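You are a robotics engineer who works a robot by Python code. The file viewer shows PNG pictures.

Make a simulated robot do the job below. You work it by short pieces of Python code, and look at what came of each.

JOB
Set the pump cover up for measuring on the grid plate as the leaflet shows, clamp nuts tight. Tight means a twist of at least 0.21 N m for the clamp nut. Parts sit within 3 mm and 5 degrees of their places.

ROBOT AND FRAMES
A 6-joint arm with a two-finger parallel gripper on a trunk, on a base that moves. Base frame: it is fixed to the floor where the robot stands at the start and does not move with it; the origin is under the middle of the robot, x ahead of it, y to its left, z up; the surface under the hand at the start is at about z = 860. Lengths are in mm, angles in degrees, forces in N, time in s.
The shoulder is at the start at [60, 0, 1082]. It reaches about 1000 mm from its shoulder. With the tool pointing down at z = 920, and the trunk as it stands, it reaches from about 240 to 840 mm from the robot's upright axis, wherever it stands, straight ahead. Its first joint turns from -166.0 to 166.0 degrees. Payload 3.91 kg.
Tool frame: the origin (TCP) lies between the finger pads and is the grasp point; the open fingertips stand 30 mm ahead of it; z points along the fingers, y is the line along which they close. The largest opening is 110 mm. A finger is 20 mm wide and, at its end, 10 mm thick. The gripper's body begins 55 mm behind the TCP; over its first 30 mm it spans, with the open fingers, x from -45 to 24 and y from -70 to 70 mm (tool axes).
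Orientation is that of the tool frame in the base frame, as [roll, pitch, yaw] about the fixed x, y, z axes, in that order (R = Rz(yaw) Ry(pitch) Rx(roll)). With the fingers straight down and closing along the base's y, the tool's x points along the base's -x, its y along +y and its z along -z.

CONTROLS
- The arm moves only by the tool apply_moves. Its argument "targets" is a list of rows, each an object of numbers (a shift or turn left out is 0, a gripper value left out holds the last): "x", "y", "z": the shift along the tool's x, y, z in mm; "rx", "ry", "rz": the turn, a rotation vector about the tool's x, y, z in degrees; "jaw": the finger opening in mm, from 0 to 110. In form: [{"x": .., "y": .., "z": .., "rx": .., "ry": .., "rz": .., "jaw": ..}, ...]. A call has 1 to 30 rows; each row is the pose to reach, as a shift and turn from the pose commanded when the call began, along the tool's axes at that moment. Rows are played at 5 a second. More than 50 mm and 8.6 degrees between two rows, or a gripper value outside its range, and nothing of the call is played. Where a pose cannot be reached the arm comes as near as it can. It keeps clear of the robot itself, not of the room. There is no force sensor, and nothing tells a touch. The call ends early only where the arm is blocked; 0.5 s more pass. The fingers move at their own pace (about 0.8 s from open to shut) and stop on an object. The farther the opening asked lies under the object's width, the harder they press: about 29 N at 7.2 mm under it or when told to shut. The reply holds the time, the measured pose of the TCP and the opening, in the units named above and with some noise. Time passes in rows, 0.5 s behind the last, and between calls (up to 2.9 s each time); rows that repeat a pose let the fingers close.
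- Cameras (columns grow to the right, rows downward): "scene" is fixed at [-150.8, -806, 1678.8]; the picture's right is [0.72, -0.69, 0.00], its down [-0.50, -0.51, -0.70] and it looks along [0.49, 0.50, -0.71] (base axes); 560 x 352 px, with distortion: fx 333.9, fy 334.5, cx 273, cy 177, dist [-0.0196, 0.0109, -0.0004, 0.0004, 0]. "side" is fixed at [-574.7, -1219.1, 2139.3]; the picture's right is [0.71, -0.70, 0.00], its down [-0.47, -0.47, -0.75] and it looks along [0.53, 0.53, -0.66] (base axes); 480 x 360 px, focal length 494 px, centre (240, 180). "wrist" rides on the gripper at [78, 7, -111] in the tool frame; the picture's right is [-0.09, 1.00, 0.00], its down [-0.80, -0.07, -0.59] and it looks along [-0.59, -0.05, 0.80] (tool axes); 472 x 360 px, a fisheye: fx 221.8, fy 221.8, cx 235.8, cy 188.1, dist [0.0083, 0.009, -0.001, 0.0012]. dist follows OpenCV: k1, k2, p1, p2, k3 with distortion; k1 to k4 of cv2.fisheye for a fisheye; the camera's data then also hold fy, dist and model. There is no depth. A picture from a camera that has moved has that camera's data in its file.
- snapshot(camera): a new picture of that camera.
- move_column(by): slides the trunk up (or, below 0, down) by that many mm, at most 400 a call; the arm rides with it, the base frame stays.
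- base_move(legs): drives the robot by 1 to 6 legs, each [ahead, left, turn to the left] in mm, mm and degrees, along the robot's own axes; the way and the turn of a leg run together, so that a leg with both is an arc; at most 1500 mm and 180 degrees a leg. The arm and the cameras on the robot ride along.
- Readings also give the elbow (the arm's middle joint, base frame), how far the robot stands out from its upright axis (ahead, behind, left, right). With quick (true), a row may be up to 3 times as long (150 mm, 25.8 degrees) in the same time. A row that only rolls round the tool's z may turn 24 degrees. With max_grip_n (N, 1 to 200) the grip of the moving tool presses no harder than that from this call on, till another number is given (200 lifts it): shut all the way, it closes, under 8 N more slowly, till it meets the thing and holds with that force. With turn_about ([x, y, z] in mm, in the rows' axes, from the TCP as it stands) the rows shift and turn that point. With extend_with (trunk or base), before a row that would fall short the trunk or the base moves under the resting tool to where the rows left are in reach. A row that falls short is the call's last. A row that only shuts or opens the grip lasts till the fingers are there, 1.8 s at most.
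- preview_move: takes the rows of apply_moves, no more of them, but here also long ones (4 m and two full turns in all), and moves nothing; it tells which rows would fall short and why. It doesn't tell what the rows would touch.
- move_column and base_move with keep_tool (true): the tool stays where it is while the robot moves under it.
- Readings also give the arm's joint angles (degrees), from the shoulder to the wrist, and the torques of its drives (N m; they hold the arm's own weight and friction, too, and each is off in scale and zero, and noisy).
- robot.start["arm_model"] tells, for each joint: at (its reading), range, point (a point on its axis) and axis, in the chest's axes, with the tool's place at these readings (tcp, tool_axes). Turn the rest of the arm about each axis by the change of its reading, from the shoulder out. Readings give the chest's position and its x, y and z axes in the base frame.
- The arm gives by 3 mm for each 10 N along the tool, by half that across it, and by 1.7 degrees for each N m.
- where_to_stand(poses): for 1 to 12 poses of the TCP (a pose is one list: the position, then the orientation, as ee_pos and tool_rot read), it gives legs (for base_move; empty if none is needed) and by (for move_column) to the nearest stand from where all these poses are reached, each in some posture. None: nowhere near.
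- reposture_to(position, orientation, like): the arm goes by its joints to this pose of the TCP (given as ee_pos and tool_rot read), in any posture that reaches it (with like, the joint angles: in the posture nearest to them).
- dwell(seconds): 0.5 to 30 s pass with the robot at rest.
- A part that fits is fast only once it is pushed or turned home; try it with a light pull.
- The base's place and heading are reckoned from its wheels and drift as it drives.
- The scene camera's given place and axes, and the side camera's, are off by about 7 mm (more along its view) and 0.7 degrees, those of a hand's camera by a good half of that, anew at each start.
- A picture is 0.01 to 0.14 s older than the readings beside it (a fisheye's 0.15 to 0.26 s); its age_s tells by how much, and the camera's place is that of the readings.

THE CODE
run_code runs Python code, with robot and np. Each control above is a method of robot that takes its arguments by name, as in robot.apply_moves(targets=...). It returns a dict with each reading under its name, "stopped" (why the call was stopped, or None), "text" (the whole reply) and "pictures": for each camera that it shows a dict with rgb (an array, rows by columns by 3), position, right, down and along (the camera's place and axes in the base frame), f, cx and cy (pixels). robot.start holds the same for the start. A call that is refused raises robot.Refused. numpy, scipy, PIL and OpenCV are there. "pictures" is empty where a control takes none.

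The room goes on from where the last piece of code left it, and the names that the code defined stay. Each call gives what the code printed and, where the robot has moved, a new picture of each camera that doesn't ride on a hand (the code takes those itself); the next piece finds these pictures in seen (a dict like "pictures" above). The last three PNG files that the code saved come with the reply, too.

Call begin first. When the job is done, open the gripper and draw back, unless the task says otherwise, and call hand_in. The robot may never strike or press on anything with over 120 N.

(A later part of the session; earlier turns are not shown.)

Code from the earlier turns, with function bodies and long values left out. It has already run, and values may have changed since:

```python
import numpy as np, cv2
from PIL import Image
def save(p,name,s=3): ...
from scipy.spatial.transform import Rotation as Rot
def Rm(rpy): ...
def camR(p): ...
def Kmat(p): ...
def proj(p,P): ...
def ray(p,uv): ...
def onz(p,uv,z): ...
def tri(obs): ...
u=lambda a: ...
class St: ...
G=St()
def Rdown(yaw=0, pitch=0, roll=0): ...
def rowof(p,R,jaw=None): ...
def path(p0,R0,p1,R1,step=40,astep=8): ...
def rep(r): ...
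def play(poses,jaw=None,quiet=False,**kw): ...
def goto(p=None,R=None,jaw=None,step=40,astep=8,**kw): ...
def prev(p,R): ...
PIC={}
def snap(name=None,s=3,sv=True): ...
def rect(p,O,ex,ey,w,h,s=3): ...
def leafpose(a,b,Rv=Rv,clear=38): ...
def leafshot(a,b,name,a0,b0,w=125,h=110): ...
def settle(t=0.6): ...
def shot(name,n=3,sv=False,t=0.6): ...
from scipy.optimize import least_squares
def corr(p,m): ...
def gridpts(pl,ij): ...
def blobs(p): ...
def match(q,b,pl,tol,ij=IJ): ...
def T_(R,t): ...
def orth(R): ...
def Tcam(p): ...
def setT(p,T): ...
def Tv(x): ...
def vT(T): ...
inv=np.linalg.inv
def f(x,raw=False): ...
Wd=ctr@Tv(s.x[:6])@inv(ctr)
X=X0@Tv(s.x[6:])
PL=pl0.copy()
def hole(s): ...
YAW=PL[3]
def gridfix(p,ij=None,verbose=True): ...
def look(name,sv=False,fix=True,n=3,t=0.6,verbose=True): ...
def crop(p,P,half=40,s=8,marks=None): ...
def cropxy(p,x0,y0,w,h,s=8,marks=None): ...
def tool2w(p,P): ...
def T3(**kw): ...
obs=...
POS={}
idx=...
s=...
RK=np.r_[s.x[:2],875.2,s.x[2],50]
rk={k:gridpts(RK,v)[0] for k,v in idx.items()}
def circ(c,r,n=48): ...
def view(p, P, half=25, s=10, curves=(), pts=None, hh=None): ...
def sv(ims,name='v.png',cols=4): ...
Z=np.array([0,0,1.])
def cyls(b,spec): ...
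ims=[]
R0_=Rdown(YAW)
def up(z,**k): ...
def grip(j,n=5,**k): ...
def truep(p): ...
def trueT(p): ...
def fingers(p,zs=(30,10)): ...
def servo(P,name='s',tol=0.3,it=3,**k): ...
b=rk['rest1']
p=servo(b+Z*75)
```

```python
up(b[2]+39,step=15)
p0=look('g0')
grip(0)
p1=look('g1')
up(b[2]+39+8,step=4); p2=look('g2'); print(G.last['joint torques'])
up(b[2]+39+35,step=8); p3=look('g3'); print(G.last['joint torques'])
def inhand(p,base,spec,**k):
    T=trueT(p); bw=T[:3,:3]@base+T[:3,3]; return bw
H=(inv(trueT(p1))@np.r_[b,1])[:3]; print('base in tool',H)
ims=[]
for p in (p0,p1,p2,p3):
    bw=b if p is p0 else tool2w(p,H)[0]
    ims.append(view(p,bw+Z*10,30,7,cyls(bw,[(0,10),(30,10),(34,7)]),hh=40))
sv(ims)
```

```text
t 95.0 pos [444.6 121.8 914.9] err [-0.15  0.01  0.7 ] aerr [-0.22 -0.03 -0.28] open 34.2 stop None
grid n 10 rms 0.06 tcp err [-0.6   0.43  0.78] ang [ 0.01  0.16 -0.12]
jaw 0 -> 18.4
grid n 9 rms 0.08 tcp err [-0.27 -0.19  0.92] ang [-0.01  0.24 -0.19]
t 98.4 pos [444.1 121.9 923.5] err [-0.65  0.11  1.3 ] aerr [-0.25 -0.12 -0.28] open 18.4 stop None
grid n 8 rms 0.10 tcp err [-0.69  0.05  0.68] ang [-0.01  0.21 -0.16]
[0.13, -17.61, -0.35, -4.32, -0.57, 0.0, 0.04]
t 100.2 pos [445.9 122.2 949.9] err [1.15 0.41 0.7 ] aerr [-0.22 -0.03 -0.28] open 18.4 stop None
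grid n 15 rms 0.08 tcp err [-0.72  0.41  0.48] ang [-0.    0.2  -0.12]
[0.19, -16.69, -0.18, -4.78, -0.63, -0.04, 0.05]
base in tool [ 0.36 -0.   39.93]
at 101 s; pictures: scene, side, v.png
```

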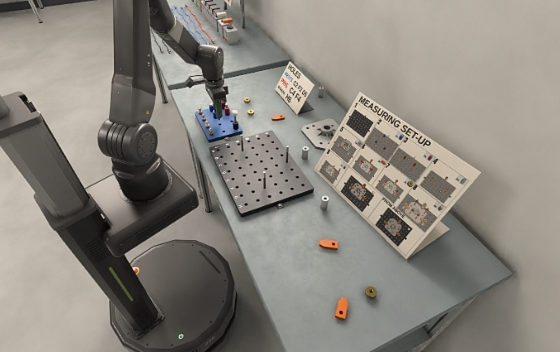

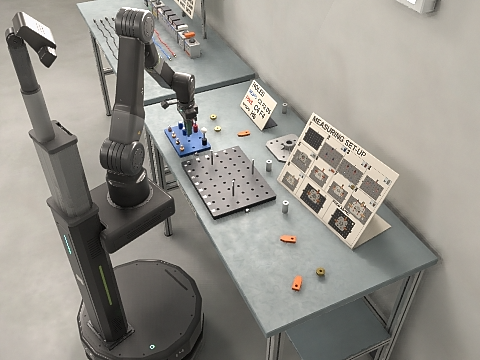

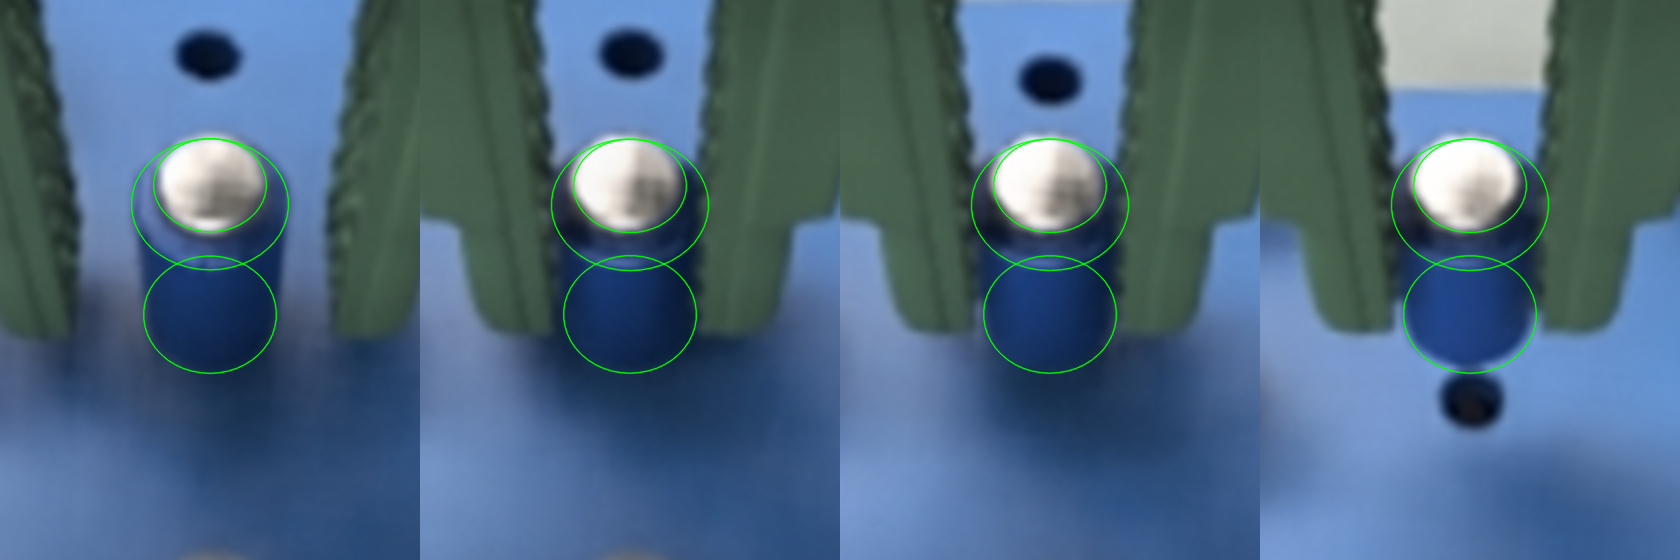

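```python
def heldbase(p,H): return tool2w(p,H)[0]
def servoH(Pt,H,name='s',tol=0.25,it=4,**k):
    # bring tool point H to world point Pt (x,y only)
    for i in range(it):
        p=look(name,**k)
        if p['ng']==0: print('no grid'); return p
        e=Pt-heldbase(p,H)
        if np.abs(e[:2]).max()<tol or i==it-1: print('left',e); return p
        goto(G.p+e*np.array([1,1,0]),quiet=True)
def over(Pt,H,h,zt=1025,R=None):
    R=G.R if R is None else R
    up(max(zt,G.p[2]),quiet=True); t=Pt-R@H
    goto([t[0],t[1],G.p[2]],R,quiet=True); goto(t+Z*(h+15),quiet=True,step=30); goto(t+Z*h,step=8,quiet=True)
H=H+np.array([0,0.2,0])
t=hole('C2'); over(t,H,22)
p=servoH(t+Z*22,H)
bw=heldbase(p,H)
sv([view(p,bw,30,10,cyls(bw,[(0,10),(30,10),(34,7)])+[circ(t,5)],hh=40)]); save(p,'w.png')
```

```text
grid n 25 rms 0.09 tcp err [ 0.1  -0.31 -0.28] ang [-0.04  0.01 -0.07]
grid n 26 rms 0.11 tcp err [-0.9  -0.32 -0.2 ] ang [-0.05  0.01 -0.08]
grid n 25 rms 0.09 tcp err [-0.55  0.18 -0.66] ang [-0.02  0.03 -0.08]
grid n 25 rms 0.09 tcp err [-0.36 -0.19 -0.12] ang [-0.03  0.01 -0.07]
left [-0.21  0.38  0.12]
at 110 s; pictures: scene, side, v.png, w.png
```

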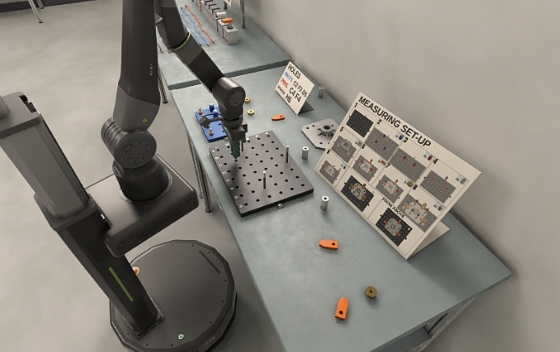

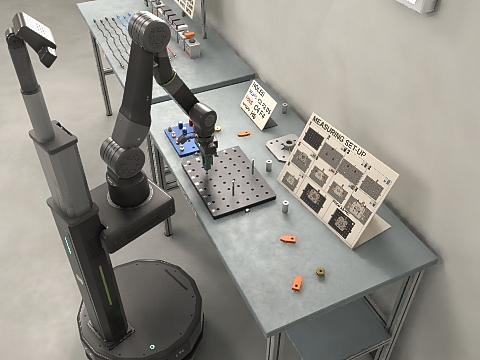

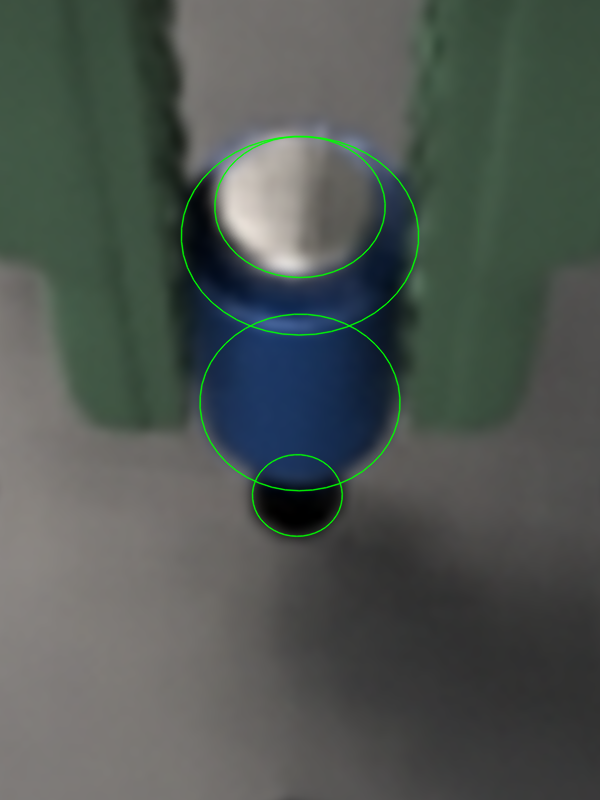

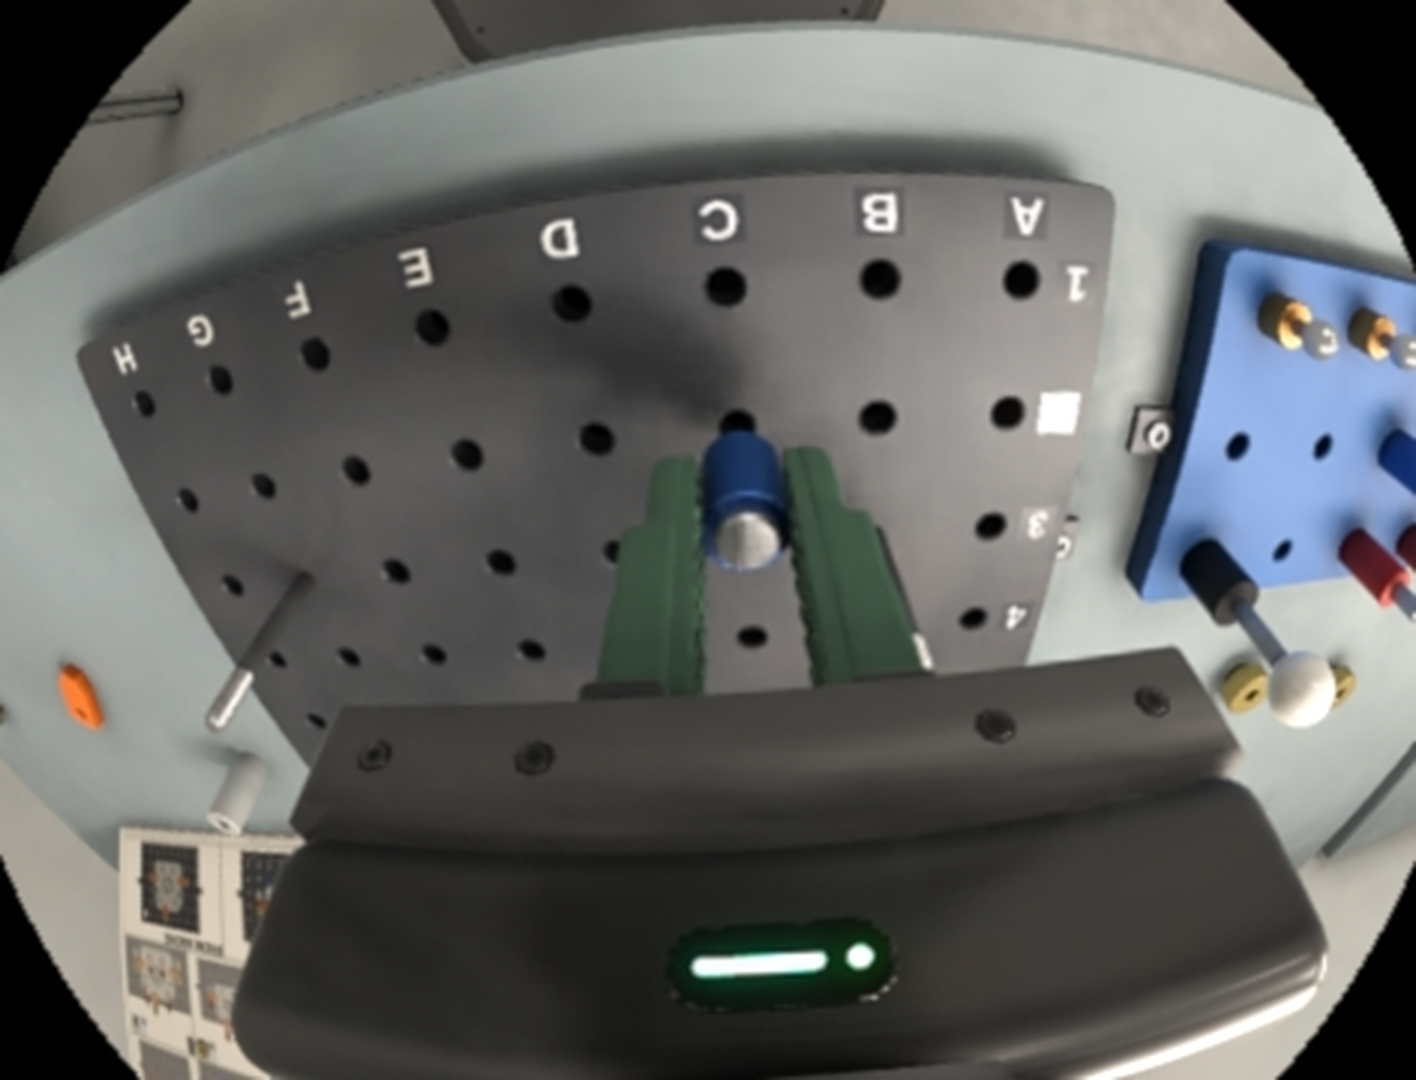

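```python
def lower(t,H,hs,lim=1.8,step=3):
    out=[]
    p=PIC['s']; z0=G.p[2]-(heldbase(p,H)[2]-t[2])
    for h in hs:
        up(z0+h,step=step,quiet=True); p=look('d',n=2,verbose=False,t=.5); e=heldbase(p,H)-t
        print('h %.1f'%h,'base',e,'n',p['ng'],'ang',p.get('aerr'),'tq',np.array(G.last['joint torques'])[[1,3,4,5,6]],'open',G.last['opening'])
        out.append(p)
        if e[2]-h>lim: print('resisting'); break
    return out
o=lower(t,H,[14,10,7,4,1,-1,-3])
sv([view(p,heldbase(p,H)+Z*10,22,8,cyls(heldbase(p,H),[(0,10),(30,10),(34,7)]),hh=30) for p in o])
```

```text
h 14.0 base [ 0.38 -0.89 13.84] n 25 ang [-0.04  0.   -0.08] tq [-13.72  -3.35  -0.51   0.     0.04] open 18.4
h 10.0 base [ 0.02 -1.09 10.3 ] n 22 ang [-0.04 -0.02 -0.08] tq [-13.13  -2.9   -0.49   0.06  -0.01] open 18.4
h 7.0 base [-0.12 -0.57  6.48] n 24 ang [ 0.05  0.12 -0.07] tq [-13.53  -4.29  -0.67  -0.44   0.  ] open 18.4
h 4.0 base [-0.1  -0.54  3.35] n 26 ang [-0.02  0.08 -0.05] tq [-14.02  -4.26  -0.61  -0.47   0.05] open 18.4
h 1.0 base [-0.13 -0.53  0.33] n 27 ang [ 0.01  0.04 -0.07] tq [-13.92  -3.98  -0.55  -0.43   0.01] open 18.4
h -1.0 base [-0.16 -0.51 -0.58] n 26 ang [ 0.03  0.01 -0.06] tq [-13.33  -3.63  -0.47  -0.52   0.02] open 18.4
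h -3.0 base [-0.14 -0.51 -0.62] n 25 ang [ 0.02 -0.05 -0.05] tq [-11.54  -3.02  -0.32  -0.55   0.02] open 18.4
resisting
at 118 s; pictures: scene, side, v.png
```

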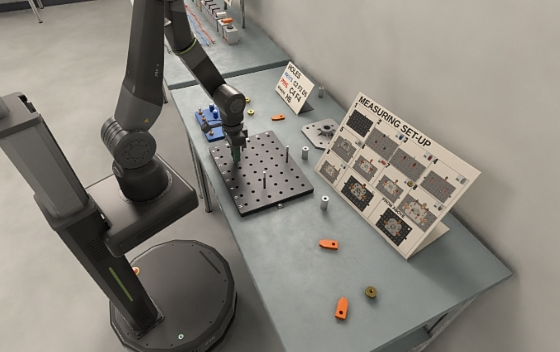

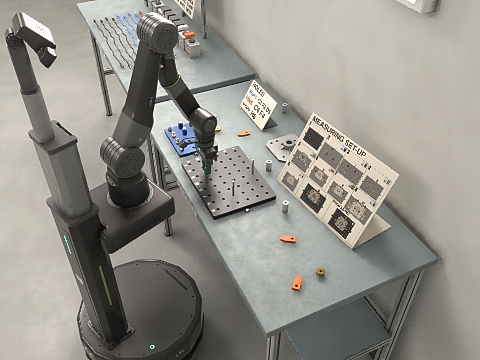

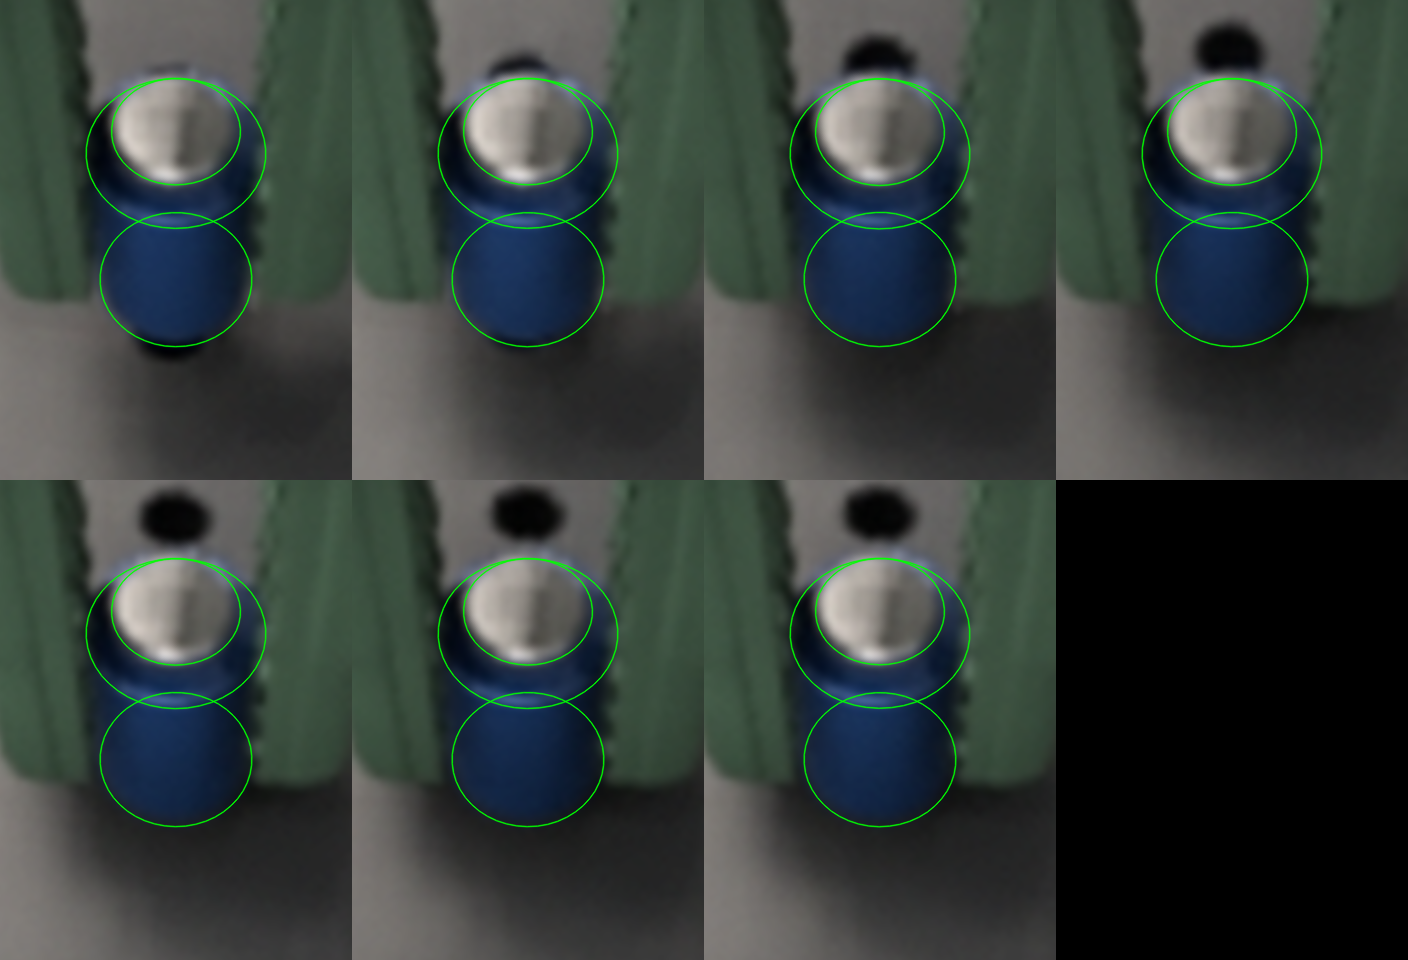

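```python
z0=G.p[2]+3
def probe(z,step=2):
    up(z,step=step,quiet=True); p=look('d',n=2,verbose=False,t=.5); e=heldbase(p,H)-t
    print('cmd %.1f'%(z-z0),'base',e,'tq',np.array(G.last['joint torques'])[[1,3,4,5,6]],'open',G.last['opening']); return p
o=[probe(z0+h) for h in (-6,-1,1.5,3,0,-4,-1)]
sv([view(p,heldbase(p,H)+Z*10,22,8,cyls(heldbase(p,H),[(0,10),(30,10),(34,7)]),hh=30) for p in o])
```

```text
cmd -6.0 base [-0.14 -0.5  -0.64] tq [-9.67 -2.37 -0.12 -0.58  0.04] open 18.4
cmd -1.0 base [-0.14 -0.5  -0.6 ] tq [-12.87  -3.67  -0.47  -0.58   0.01] open 18.4
cmd 1.5 base [-0.21 -0.66  0.82] tq [-14.32  -3.2   -0.73  -0.14   0.02] open 18.4
cmd 3.0 base [-0.13 -0.63  2.36] tq [-14.13  -3.98  -0.66  -0.41   0.05] open 18.4
cmd 0.0 base [-0.13 -0.58 -0.33] tq [-13.96  -3.96  -0.57  -0.51   0.01] open 18.4
cmd -4.0 base [-0.14 -0.55 -0.62] tq [-10.54  -2.69  -0.18  -0.59   0.01] open 18.4
cmd -1.0 base [-0.15 -0.57 -0.57] tq [-12.87  -3.53  -0.54  -0.61   0.05] open 18.4
at 126 s; pictures: scene, side, v.png
```

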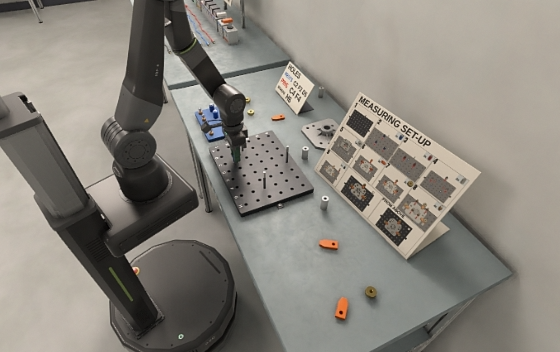

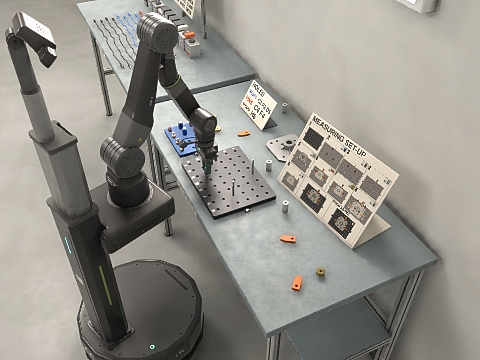

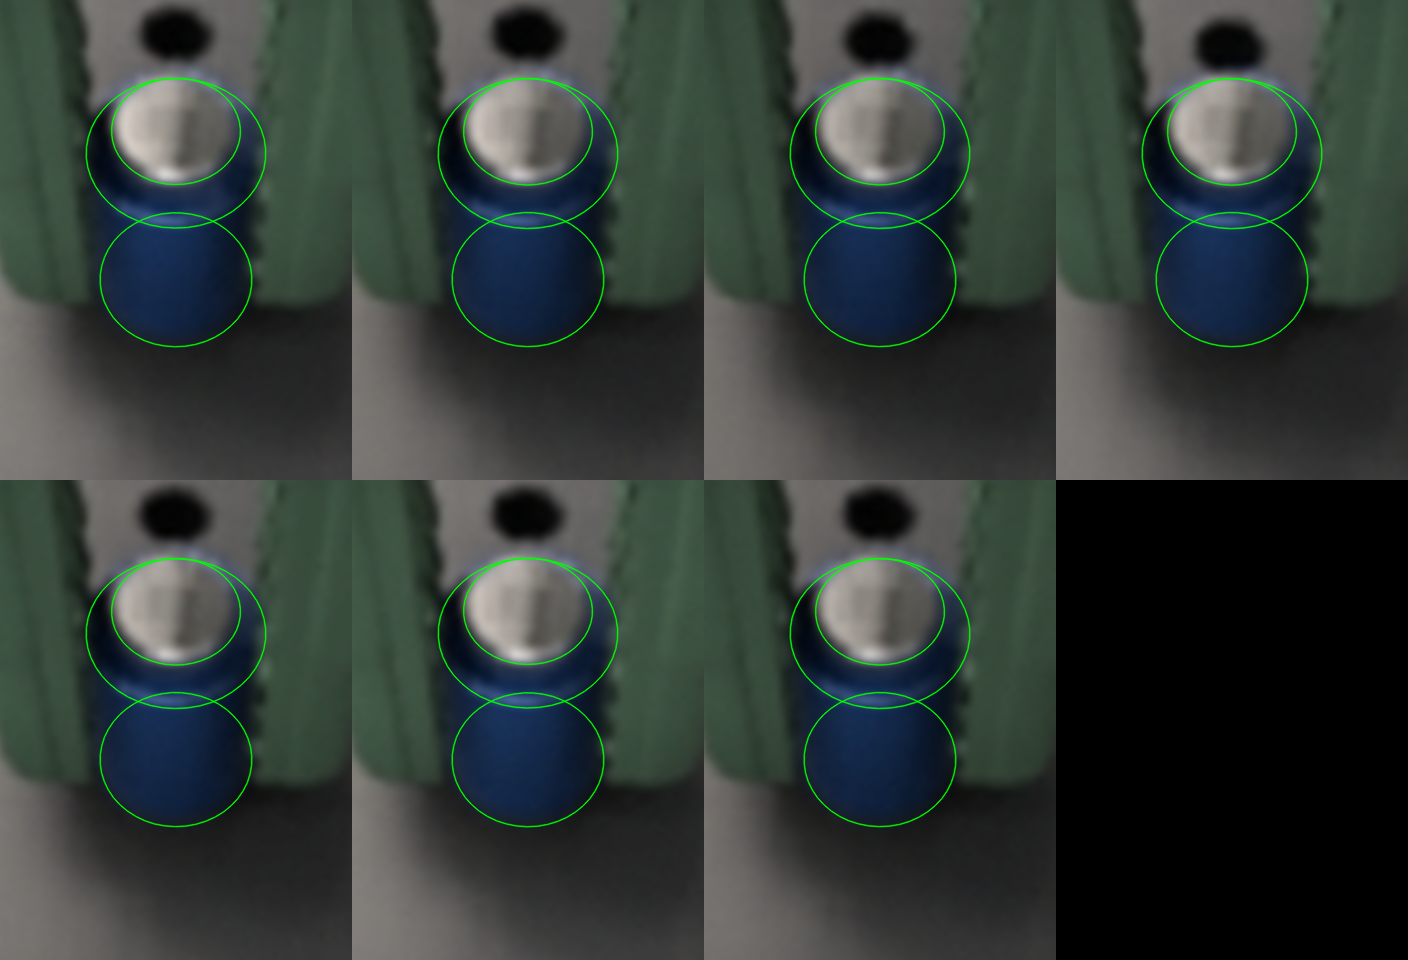

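```python
def used(s): 
    k=(ord(s[0])-65,int(s[1])-1); G.free=np.array([q for q in G.free if tuple(q)!=k])
grip(32); up(G.p[2]+45,step=10); used('C2')
p=look('a'); va=view(p,t+Z*15,25,8,cyls(t,[(0,10),(30,10),(34,7)]),hh=30)
RK[2]=875.7; rk={k:gridpts(RK,v)[0] for k,v in idx.items()}
def pickrack(key,spec,hz=39,jaw=34,R=R0_):
    b=rk[key]
    up(max(1025,G.p[2]),quiet=True); goto([b[0],b[1],G.p[2]],R,jaw=jaw,quiet=True)
    tgt=b-R@np.array([0,0.5,0])
    goto(tgt+Z*(hz+55),quiet=True); goto(tgt+Z*(hz+40),step=8,quiet=True)
    p=servo(tgt+Z*(hz+40),tol=.5,it=2)
    v0=view(p,b+Z*20,25,8,cyls(b,spec)+fingers(p),hh=30)
    up(b[2]+hz-0.5,step=12,quiet=True); grip(0); p1=look('g1')
    H=(inv(trueT(p1))@np.r_[b,1])[:3]; print('base in tool',H); H[1]=0.55
    v1=view(p1,b+Z*15,25,8,cyls(b,spec),hh=30)
    up(G.p[2]+15,step=4,quiet=True); up(G.p[2]+25,step=10,quiet=True); p3=look('g3'); bw=heldbase(p3,H)
    v2=view(p3,bw+Z*15,25,8,cyls(bw,spec),hh=30)
    return H,[v0,v1,v2]
REST=[(0,10),(30,10),(34,7)]
H,vs=pickrack('rest2',REST)
sv([va]+vs)
```

```text
jaw 32 -> 32.6
t 129.2 pos [355.2 -92.4 964.8] err [-0.97 -0.56  1.45] aerr [ 0.   -0.   -0.18] open 32.6 stop None
grid n 30 rms 0.09 tcp err [-0.26 -0.62 -0.19] ang [ 0.01  0.1  -0.05]
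grid n 8 rms 0.04 tcp err [-0.77 -0.49  0.3 ] ang [-0.13  0.07 -0.15]
grid n 9 rms 0.06 tcp err [-0.29 -0.2   0.39] ang [-0.06  0.16 -0.19]
left [-0.48 -0.28 -0.39]
jaw 0 -> 18.7
base in tool [ 0.58 -0.21 38.5 ]
grid n 15 rms 0.06 tcp err [-0.59  0.31  0.31] ang [ 0.1  -0.18 -0.14]
at 143 s; pictures: scene, side, v.png
```

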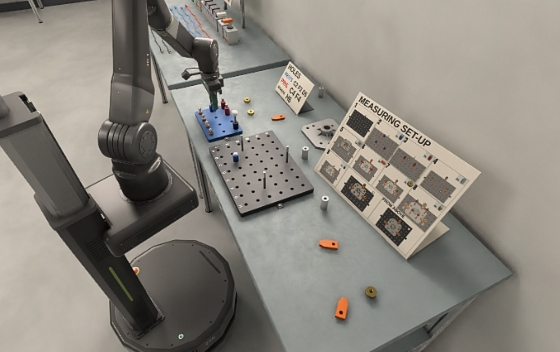

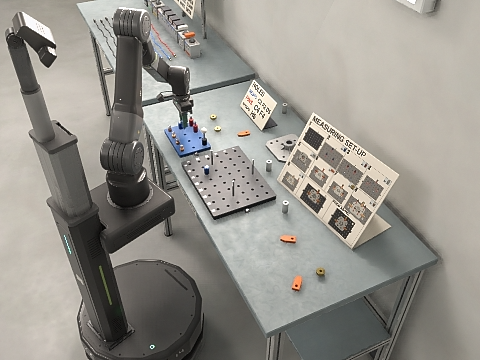

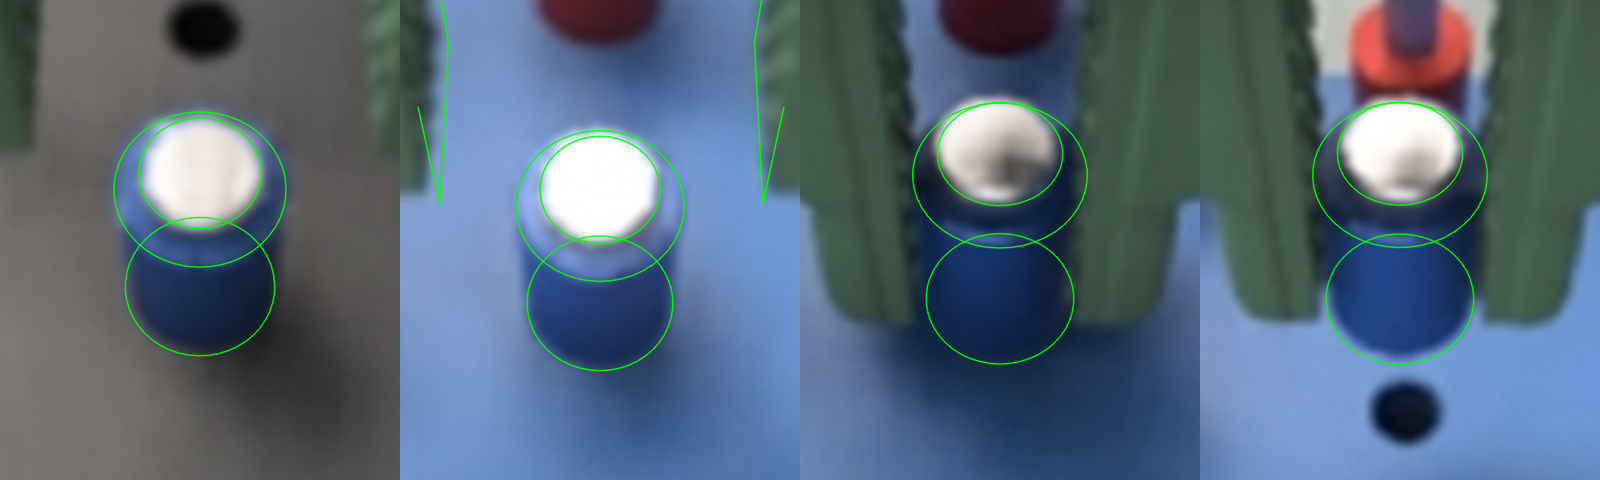

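```python
def plug(t,H,spec,name=None,hs=(12,7,3,-1,-4),relj=32,h0=20,rise=45,R=None):
    over(t,H,h0,R=R); p=servoH(t+Z*h0,H,tol=.4,it=3)
    o=lower(t,H,hs)
    p=o[-1]; bw=heldbase(p,H); e=bw-t
    vs=[view(q,heldbase(q,H)+Z*15,25,8,cyls(heldbase(q,H),spec),hh=30) for q in (o[0],o[-1])]
    if e[2]>1.3:
        print('NOT SEATED'); up(G.p[2]+6,step=3); return False,vs
    up(G.p[2]+max(0,e[2]-hs[len(o)-1]-0.7),step=3,quiet=True)
    grip(relj); up(G.p[2]+rise,step=10,quiet=True)
    if name: used(name)
    p=look('a'); vs.append(view(p,t+Z*15,25,8,cyls(t,spec),hh=30))
    return True,vs
H=np.array([0.1,0.55,38.8])
ok,vs=plug(hole('F2'),H,REST,'F2'); sv(vs)
```

```text
grid n 24 rms 0.09 tcp err [ 0.43 -0.86 -0.02] ang [-0.1   0.01 -0.04]
grid n 24 rms 0.12 tcp err [-0.12 -0.98 -0.54] ang [-0.12 -0.02 -0.03]
grid n 24 rms 0.11 tcp err [ 0.29 -0.83 -0.65] ang [-0.1   0.   -0.02]
left [-0.4  -0.16  0.66]
h 12.0 base [-0.03  0.27 12.05] n 24 ang [-0.1  -0.01 -0.03] tq [-14.53  -3.53  -0.51   0.     0.02] open 18.7
h 7.0 base [ 0.29 -0.02  7.24] n 24 ang [-0.22  0.04 -0.03] tq [-14.49  -3.49  -0.29  -0.15   0.03] open 18.7
h 3.0 base [ 0.01 -0.01  2.57] n 24 ang [-0.13 -0.09 -0.02] tq [-14.9   -3.11  -0.45   0.04   0.01] open 18.7
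h -1.0 base [ 0.25 -0.02 -0.6 ] n 22 ang [-0.29  0.06 -0.03] tq [-14.31  -3.01  -0.09  -0.07   0.06] open 18.7
h -4.0 base [ 0.27 -0.07 -0.71] n 21 ang [-0.19 -0.13  0.04] tq [-11.52  -1.86  -0.04   0.06   0.  ] open 18.7
resisting
jaw 32 -> 32.5
grid n 27 rms 0.07 tcp err [ 0.34 -0.81 -0.98] ang [-0.2   0.02 -0.04]
at 162 s; pictures: scene, side, v.png
```

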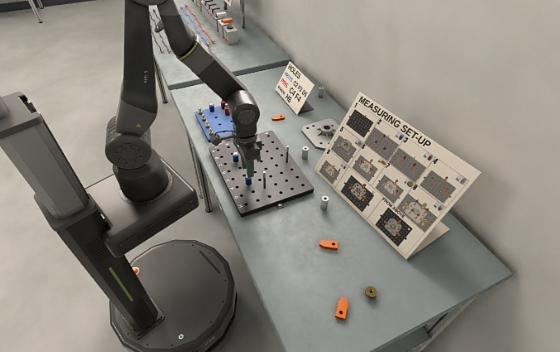

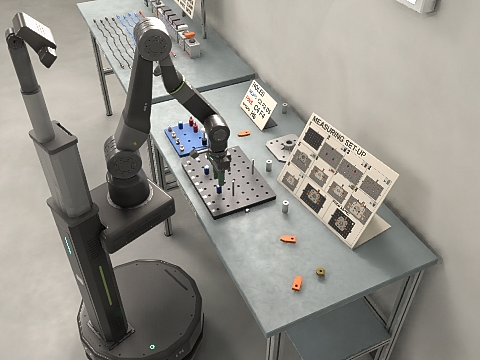

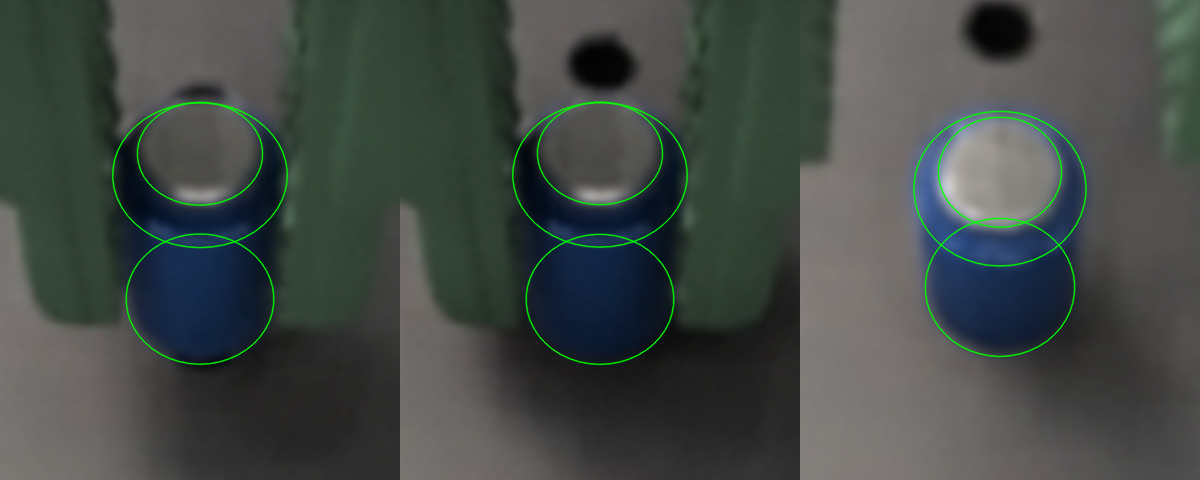

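```python
G.rfree=['h01','h12','rest1','rest2']; G.extra=[]
def fids():
    return np.vstack([gridpts(PL,G.free)]+[rk[k] for k in G.rfree]+list(G.extra))
def gridfix(p,ij=None,verbose=True,minn=4):
    F=fids(); b=blobs(p)
    if len(b)<minn: return p,0
    q=p; T0=Tcam(p)
    for tol in [4,2,1.0]:
        uv=proj(q,F); D=np.linalg.norm(uv[:,None]-b[None,:,:2],axis=2); k=D.argmin(1); ok=D.min(1)<tol
        if ok.sum()<minn:
            if verbose: print('no fix',ok.sum())
            return p,0
        P_,U_=F[ok],b[k[ok],:2]
        g=lambda x:np.r_[(proj(setT(p,T0@inv(X)@Tv(x)@X),P_)-U_).ravel()/0.15,x[:3]/1.0,x[3:]/0.2]
        s=least_squares(g,np.zeros(6),loss='soft_l1',f_scale=1.5); q=setT(p,T0@inv(X)@Tv(s.x)@X)
    Te=Tcam(q)@inv(X); q['terr']=Te[:3,3]-p['cp']; q['aerr']=Rot.from_matrix(Te[:3,:3]@p['cR'].T).as_rotvec(degrees=True)
    if verbose: print('grid n',ok.sum(),'rms %.2f'%(0.15*np.sqrt(np.mean(s.fun[:-6]**2))),'tcp err',q['terr'],'ang',q['aerr'])
    return q,int(ok.sum())
H,vs=pickrack('rest3',REST); G.rfree.append('rest3'); sv(vs)
```

```text
grid n 11 rms 0.08 tcp err [-0.98  0.1   0.15] ang [ 0.15  0.07 -0.15]
grid n 11 rms 0.10 tcp err [-0.5   0.54  0.92] ang [ 0.21  0.05 -0.13]
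left [-0.48 -0.44 -0.92]
jaw 0 -> 18.7
grid n 5 rms 0.05 tcp err [-0.3   0.5   0.66] ang [ 0.06  0.03 -0.16]
base in tool [ 0.48 -0.14 39.16]
grid n 7 rms 0.07 tcp err [0.17 0.04 0.67] ang [ 0.06  0.12 -0.15]
at 175 s; pictures: scene, side, v.png
```

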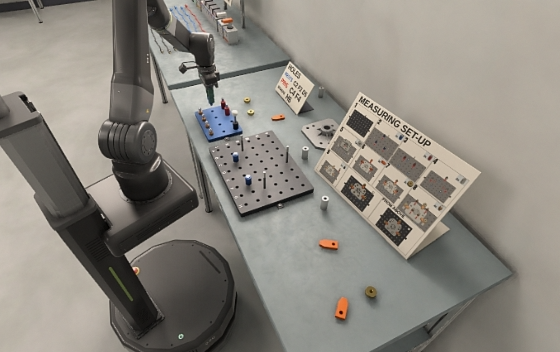

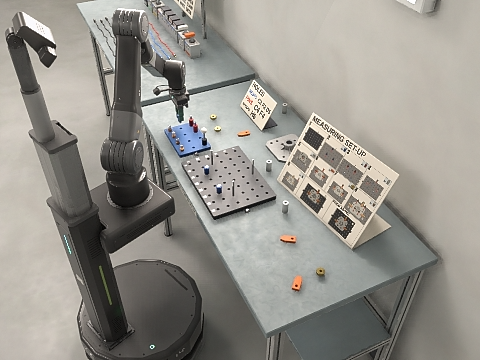

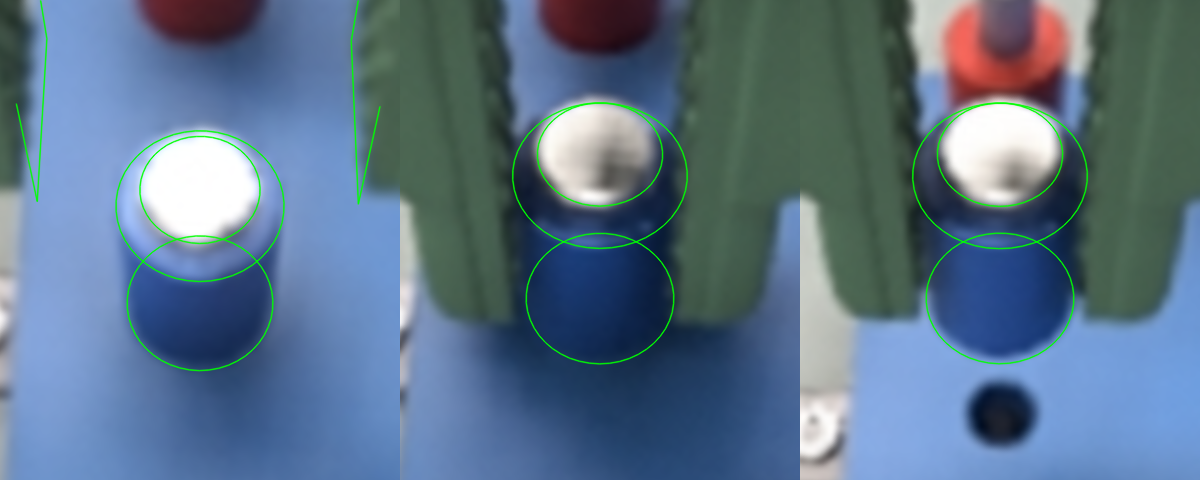

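```python
H=np.array([0.4,0.55,38.8])
ok,vs=plug(hole('D5'),H,REST,'D5')
PIN=[(0,10),(33,10),(33,4.5),(50,4.5)]
if ok:
    H,v2=pickrack('pin2',PIN); G.rfree.append('pin2'); vs+=v2
sv(vs,cols=3)
```

```text
grid n 26 rms 0.09 tcp err [ 0.45  0.31 -0.74] ang [-0.    0.09 -0.04]
left [-0.39 -0.31  0.74]
h 12.0 base [-0.07 -0.45 12.18] n 26 ang [ 0.01  0.12 -0.05] tq [-18.96  -5.    -0.64   0.02   0.03] open 18.7
h 7.0 base [ 0.28 -0.13  6.83] n 26 ang [-0.04  0.15 -0.04] tq [-18.83  -4.96  -0.57  -0.01   0.03] open 18.7
h 3.0 base [ 0.28 -0.18  2.85] n 25 ang [-0.    0.14 -0.04] tq [-19.03  -4.7   -0.62  -0.06   0.  ] open 18.7
h -1.0 base [ 0.28 -0.18 -0.36] n 26 ang [-0.    0.16 -0.04] tq [-19.08  -4.84  -0.67  -0.04   0.04] open 18.7
h -4.0 base [ 0.3  -0.16 -0.46] n 25 ang [-0.06  0.14 -0.04] tq [-16.12  -3.63  -0.25  -0.18   0.03] open 18.7
resisting
jaw 32 -> 32.6
grid n 28 rms 0.15 tcp err [-0.49 -0.44 -0.22] ang [ 0.09  0.2  -0.01]
grid n 16 rms 0.10 tcp err [-0.18 -0.82 -0.48] ang [ 0.1   0.14 -0.2 ]
grid n 16 rms 0.10 tcp err [-0.21 -0.27 -0.11] ang [ 0.11  0.11 -0.18]
left [ 0.03 -0.55  0.11]
jaw 0 -> 18.7
grid n 8 rms 0.31 tcp err [ 0.3  -0.65 -0.23] ang [ 0.08  0.14 -0.23]
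base in tool [ 0.3   0.17 38.27]
grid n 17 rms 0.10 tcp err [-0.17 -0.63  0.28] ang [ 0.04  0.17 -0.19]
at 205 s; pictures: scene, side, v.png
```

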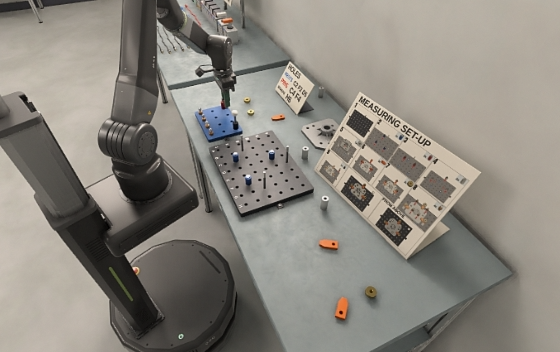

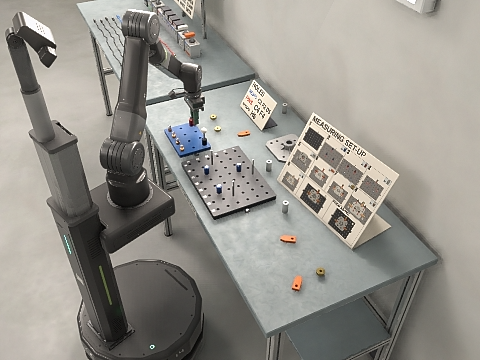

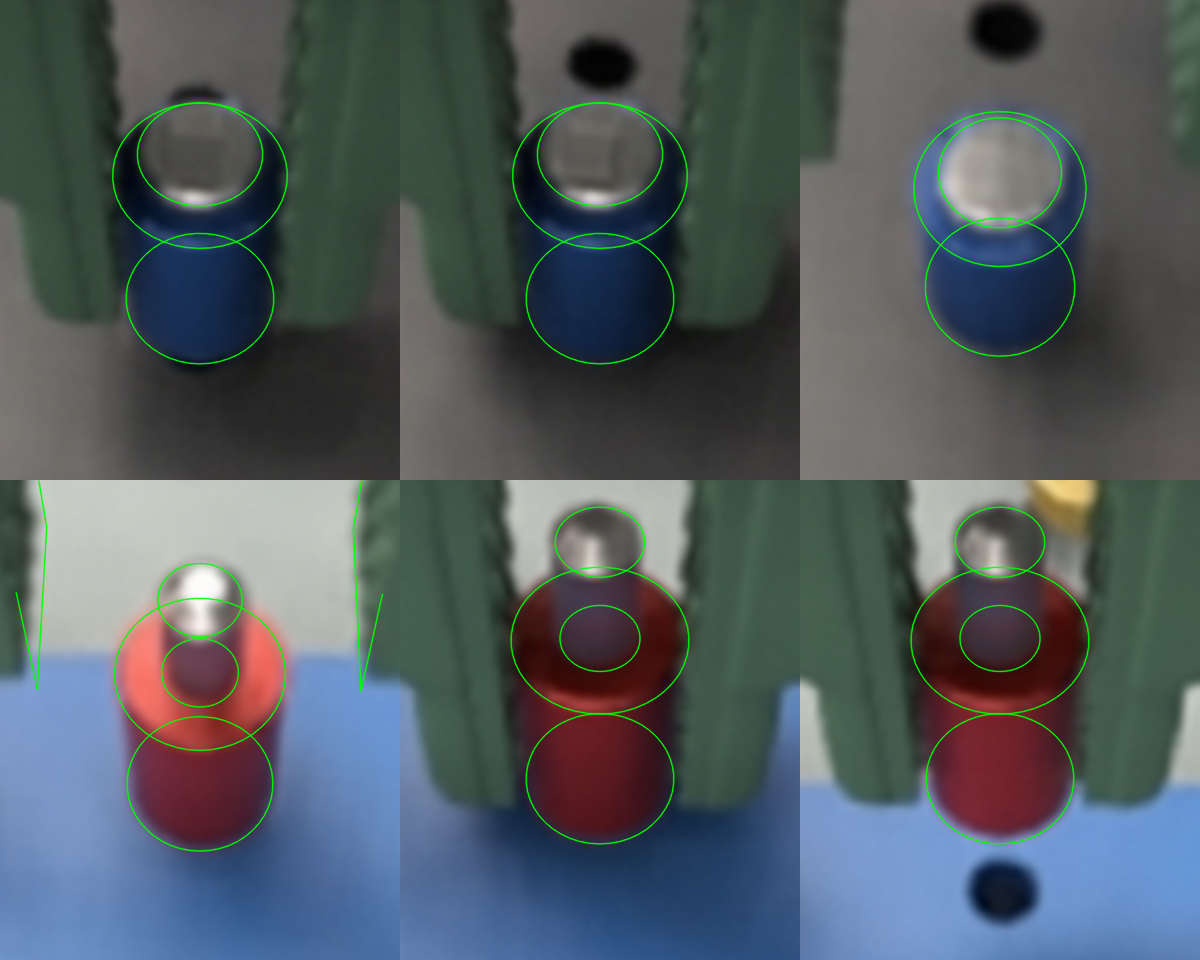

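```python
H=np.array([0.1,0.6,38.0])
ok,vs=plug(hole('C4'),H,PIN,'C4',rise=60)
if ok:
    H,v2=pickrack('pin3',PIN); G.rfree.append('pin3'); vs+=v2
sv(vs,cols=3)
```

```text
grid n 34 rms 0.11 tcp err [-0.18 -0.28 -0.3 ] ang [ 0.06  0.14 -0.12]
left [0.28 0.24 0.3 ]
h 12.0 base [ 0.34 -0.14 11.77] n 32 ang [ 0.06  0.16 -0.12] tq [-16.93  -4.28  -0.58   0.02   0.02] open 18.6
h 7.0 base [0.04 0.08 7.08] n 31 ang [ 0.07  0.13 -0.11] tq [-17.31  -4.27  -0.51   0.04   0.03] open 18.6
h 3.0 base [-0.13 -0.23  2.59] n 30 ang [ 0.12 -0.01 -0.12] tq [-16.64  -3.23  -0.58   0.4    0.01] open 18.6
h -1.0 base [ 0.11 -0.08 -0.  ] n 28 ang [ 0.13  0.24 -0.12] tq [-15.97  -3.89  -0.57  -0.24   0.06] open 18.6
h -4.0 base [ 0.12 -0.15 -0.03] n 26 ang [ 0.22  0.11 -0.09] tq [-13.58  -2.67  -0.52  -0.12   0.03] open 18.6
resisting
jaw 32 -> 31.8
grid n 40 rms 0.10 tcp err [ 0.08 -0.48 -0.94] ang [ 0.16  0.06 -0.13]
grid n 13 rms 0.08 tcp err [ 0.72 -1.3  -0.04] ang [ 0.23  0.04 -0.25]
grid n 10 rms 0.08 tcp err [ 0.28 -1.12  0.15] ang [ 0.21 -0.02 -0.24]
left [ 0.44 -0.18 -0.15]
jaw 0 -> 18.4
grid n 5 rms 0.18 tcp err [-0.63 -0.69 -0.07] ang [ 0.16  0.04 -0.19]
base in tool [-1.53  0.26 38.42]
grid n 11 rms 0.08 tcp err [-0.23 -0.77 -0.47] ang [ 0.17  0.02 -0.23]
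at 235 s; pictures: scene, side, v.png
```

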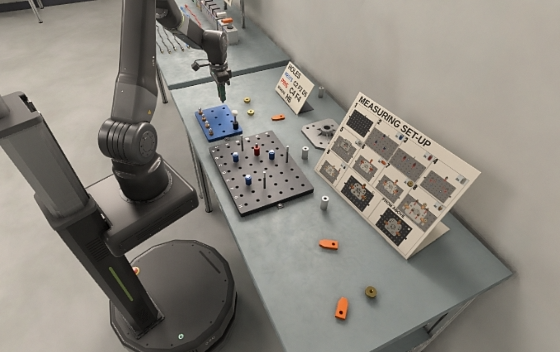

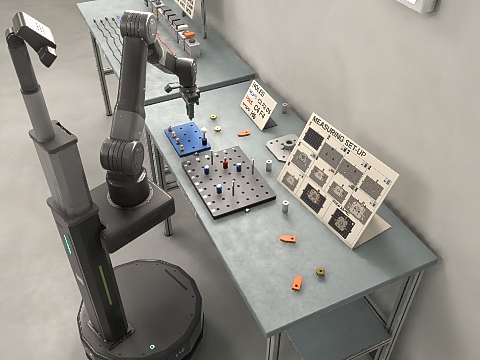

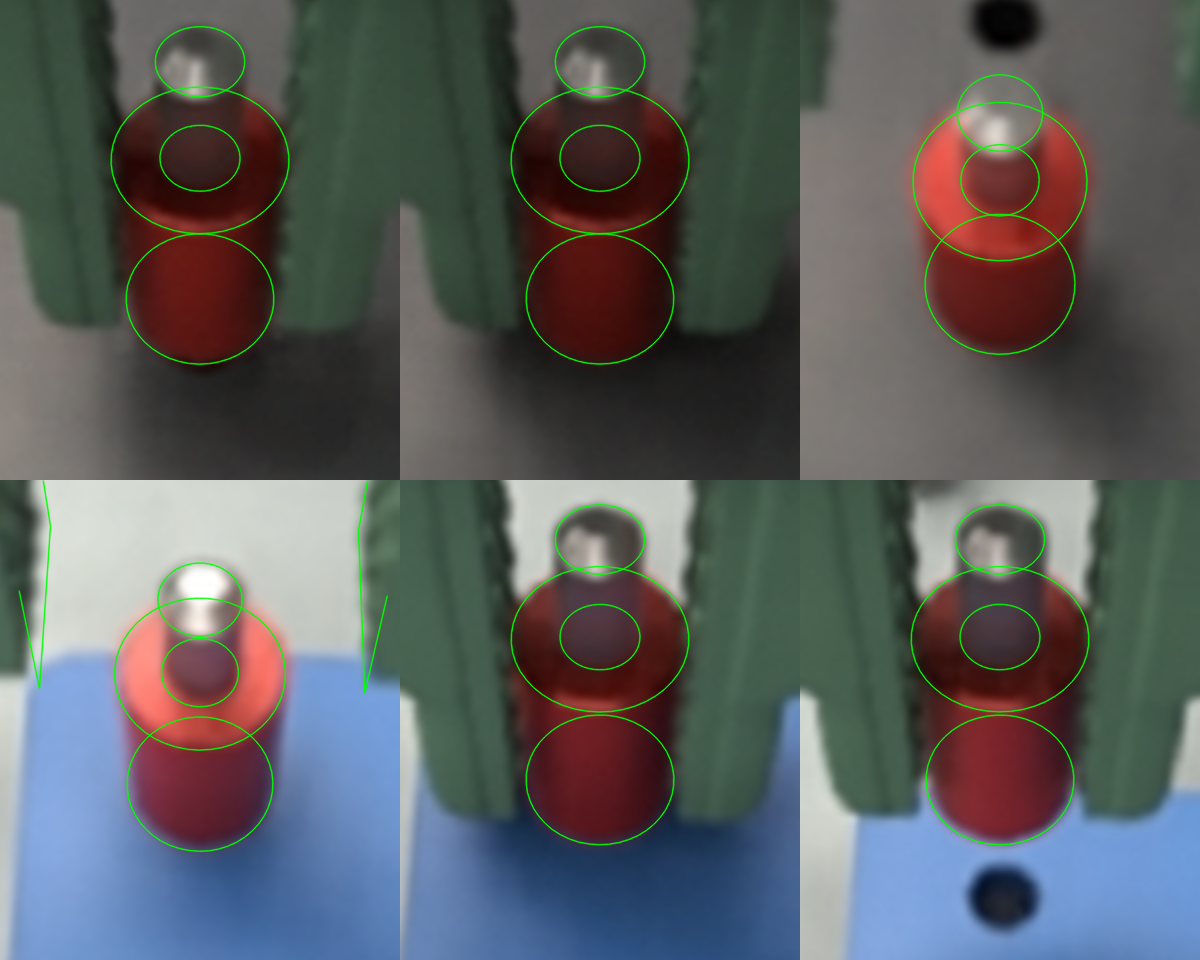

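```python
H=np.array([-1.6,0.6,38.15])
ok,vs=plug(hole('F4'),H,PIN,'F4',rise=60)
sv(vs,cols=3)
if ok:
    up(1030,quiet=True); goto([520,-190,1030],R0_,jaw=60); look('V0',sv=True)
    goto([420,-340,1030],Rdown(-50)); look('V1',sv=True)
```

```text
grid n 27 rms 0.09 tcp err [-0.58 -0.14 -0.35] ang [ 0.09 -0.04 -0.13]
grid n 26 rms 0.09 tcp err [ 0.33 -0.17 -0.91] ang [ 0.1  -0.01 -0.12]
grid n 27 rms 0.08 tcp err [-0.15 -0.2  -0.51] ang [ 0.07 -0.04 -0.14]
left [0.45 0.05 0.51]
h 12.0 base [-0.29 -0.09 12.14] n 26 ang [ 0.1  -0.04 -0.12] tq [-17.82  -4.38  -0.62   0.     0.02] open 18.4
h 7.0 base [ 0.14 -0.23  7.66] n 24 ang [ 0.08 -0.04 -0.11] tq [-17.97  -4.43  -0.6    0.04   0.01] open 18.4
h 3.0 base [ 0.35 -0.29  3.14] n 25 ang [ 0.   -0.08 -0.13] tq [-17.54  -4.17  -0.58   0.01   0.02] open 18.4
h -1.0 base [ 0.4  -0.34  0.16] n 20 ang [ 0.04  0.03 -0.11] tq [-16.33  -3.63  -0.44   0.     0.01] open 18.4
h -4.0 base [ 0.38 -0.36  0.14] n 22 ang [-0.02 -0.04 -0.1 ] tq [-12.95  -2.1   -0.12  -0.09   0.03] open 18.4
resisting
jaw 32 -> 31.5
grid n 34 rms 0.15 tcp err [-0.22 -0.46 -0.74] ang [ 0.03 -0.03 -0.11]
t 256.7 pos [ 520.2 -188.8 1029. ] err [ 0.2  1.2 -1. ] aerr [ 0.28 -0.1  -0.38] open 59.6 stop None
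grid n 22 rms 0.09 tcp err [ 0.23 -0.05 -1.79] ang [ 0.24  0.05 -0.08]
t 258.9 pos [ 418.  -341.2 1028.7] err [-2.  -1.2 -1.3] aerr [ 0. -0. -0.] open 59.6 stop None
grid n 16 rms 0.05 tcp err [-0.29 -0.84 -1.09] ang [-0.23  0.15  0.3 ]
at 260 s; pictures: scene, side, v.png, V0.png, V1.png
```

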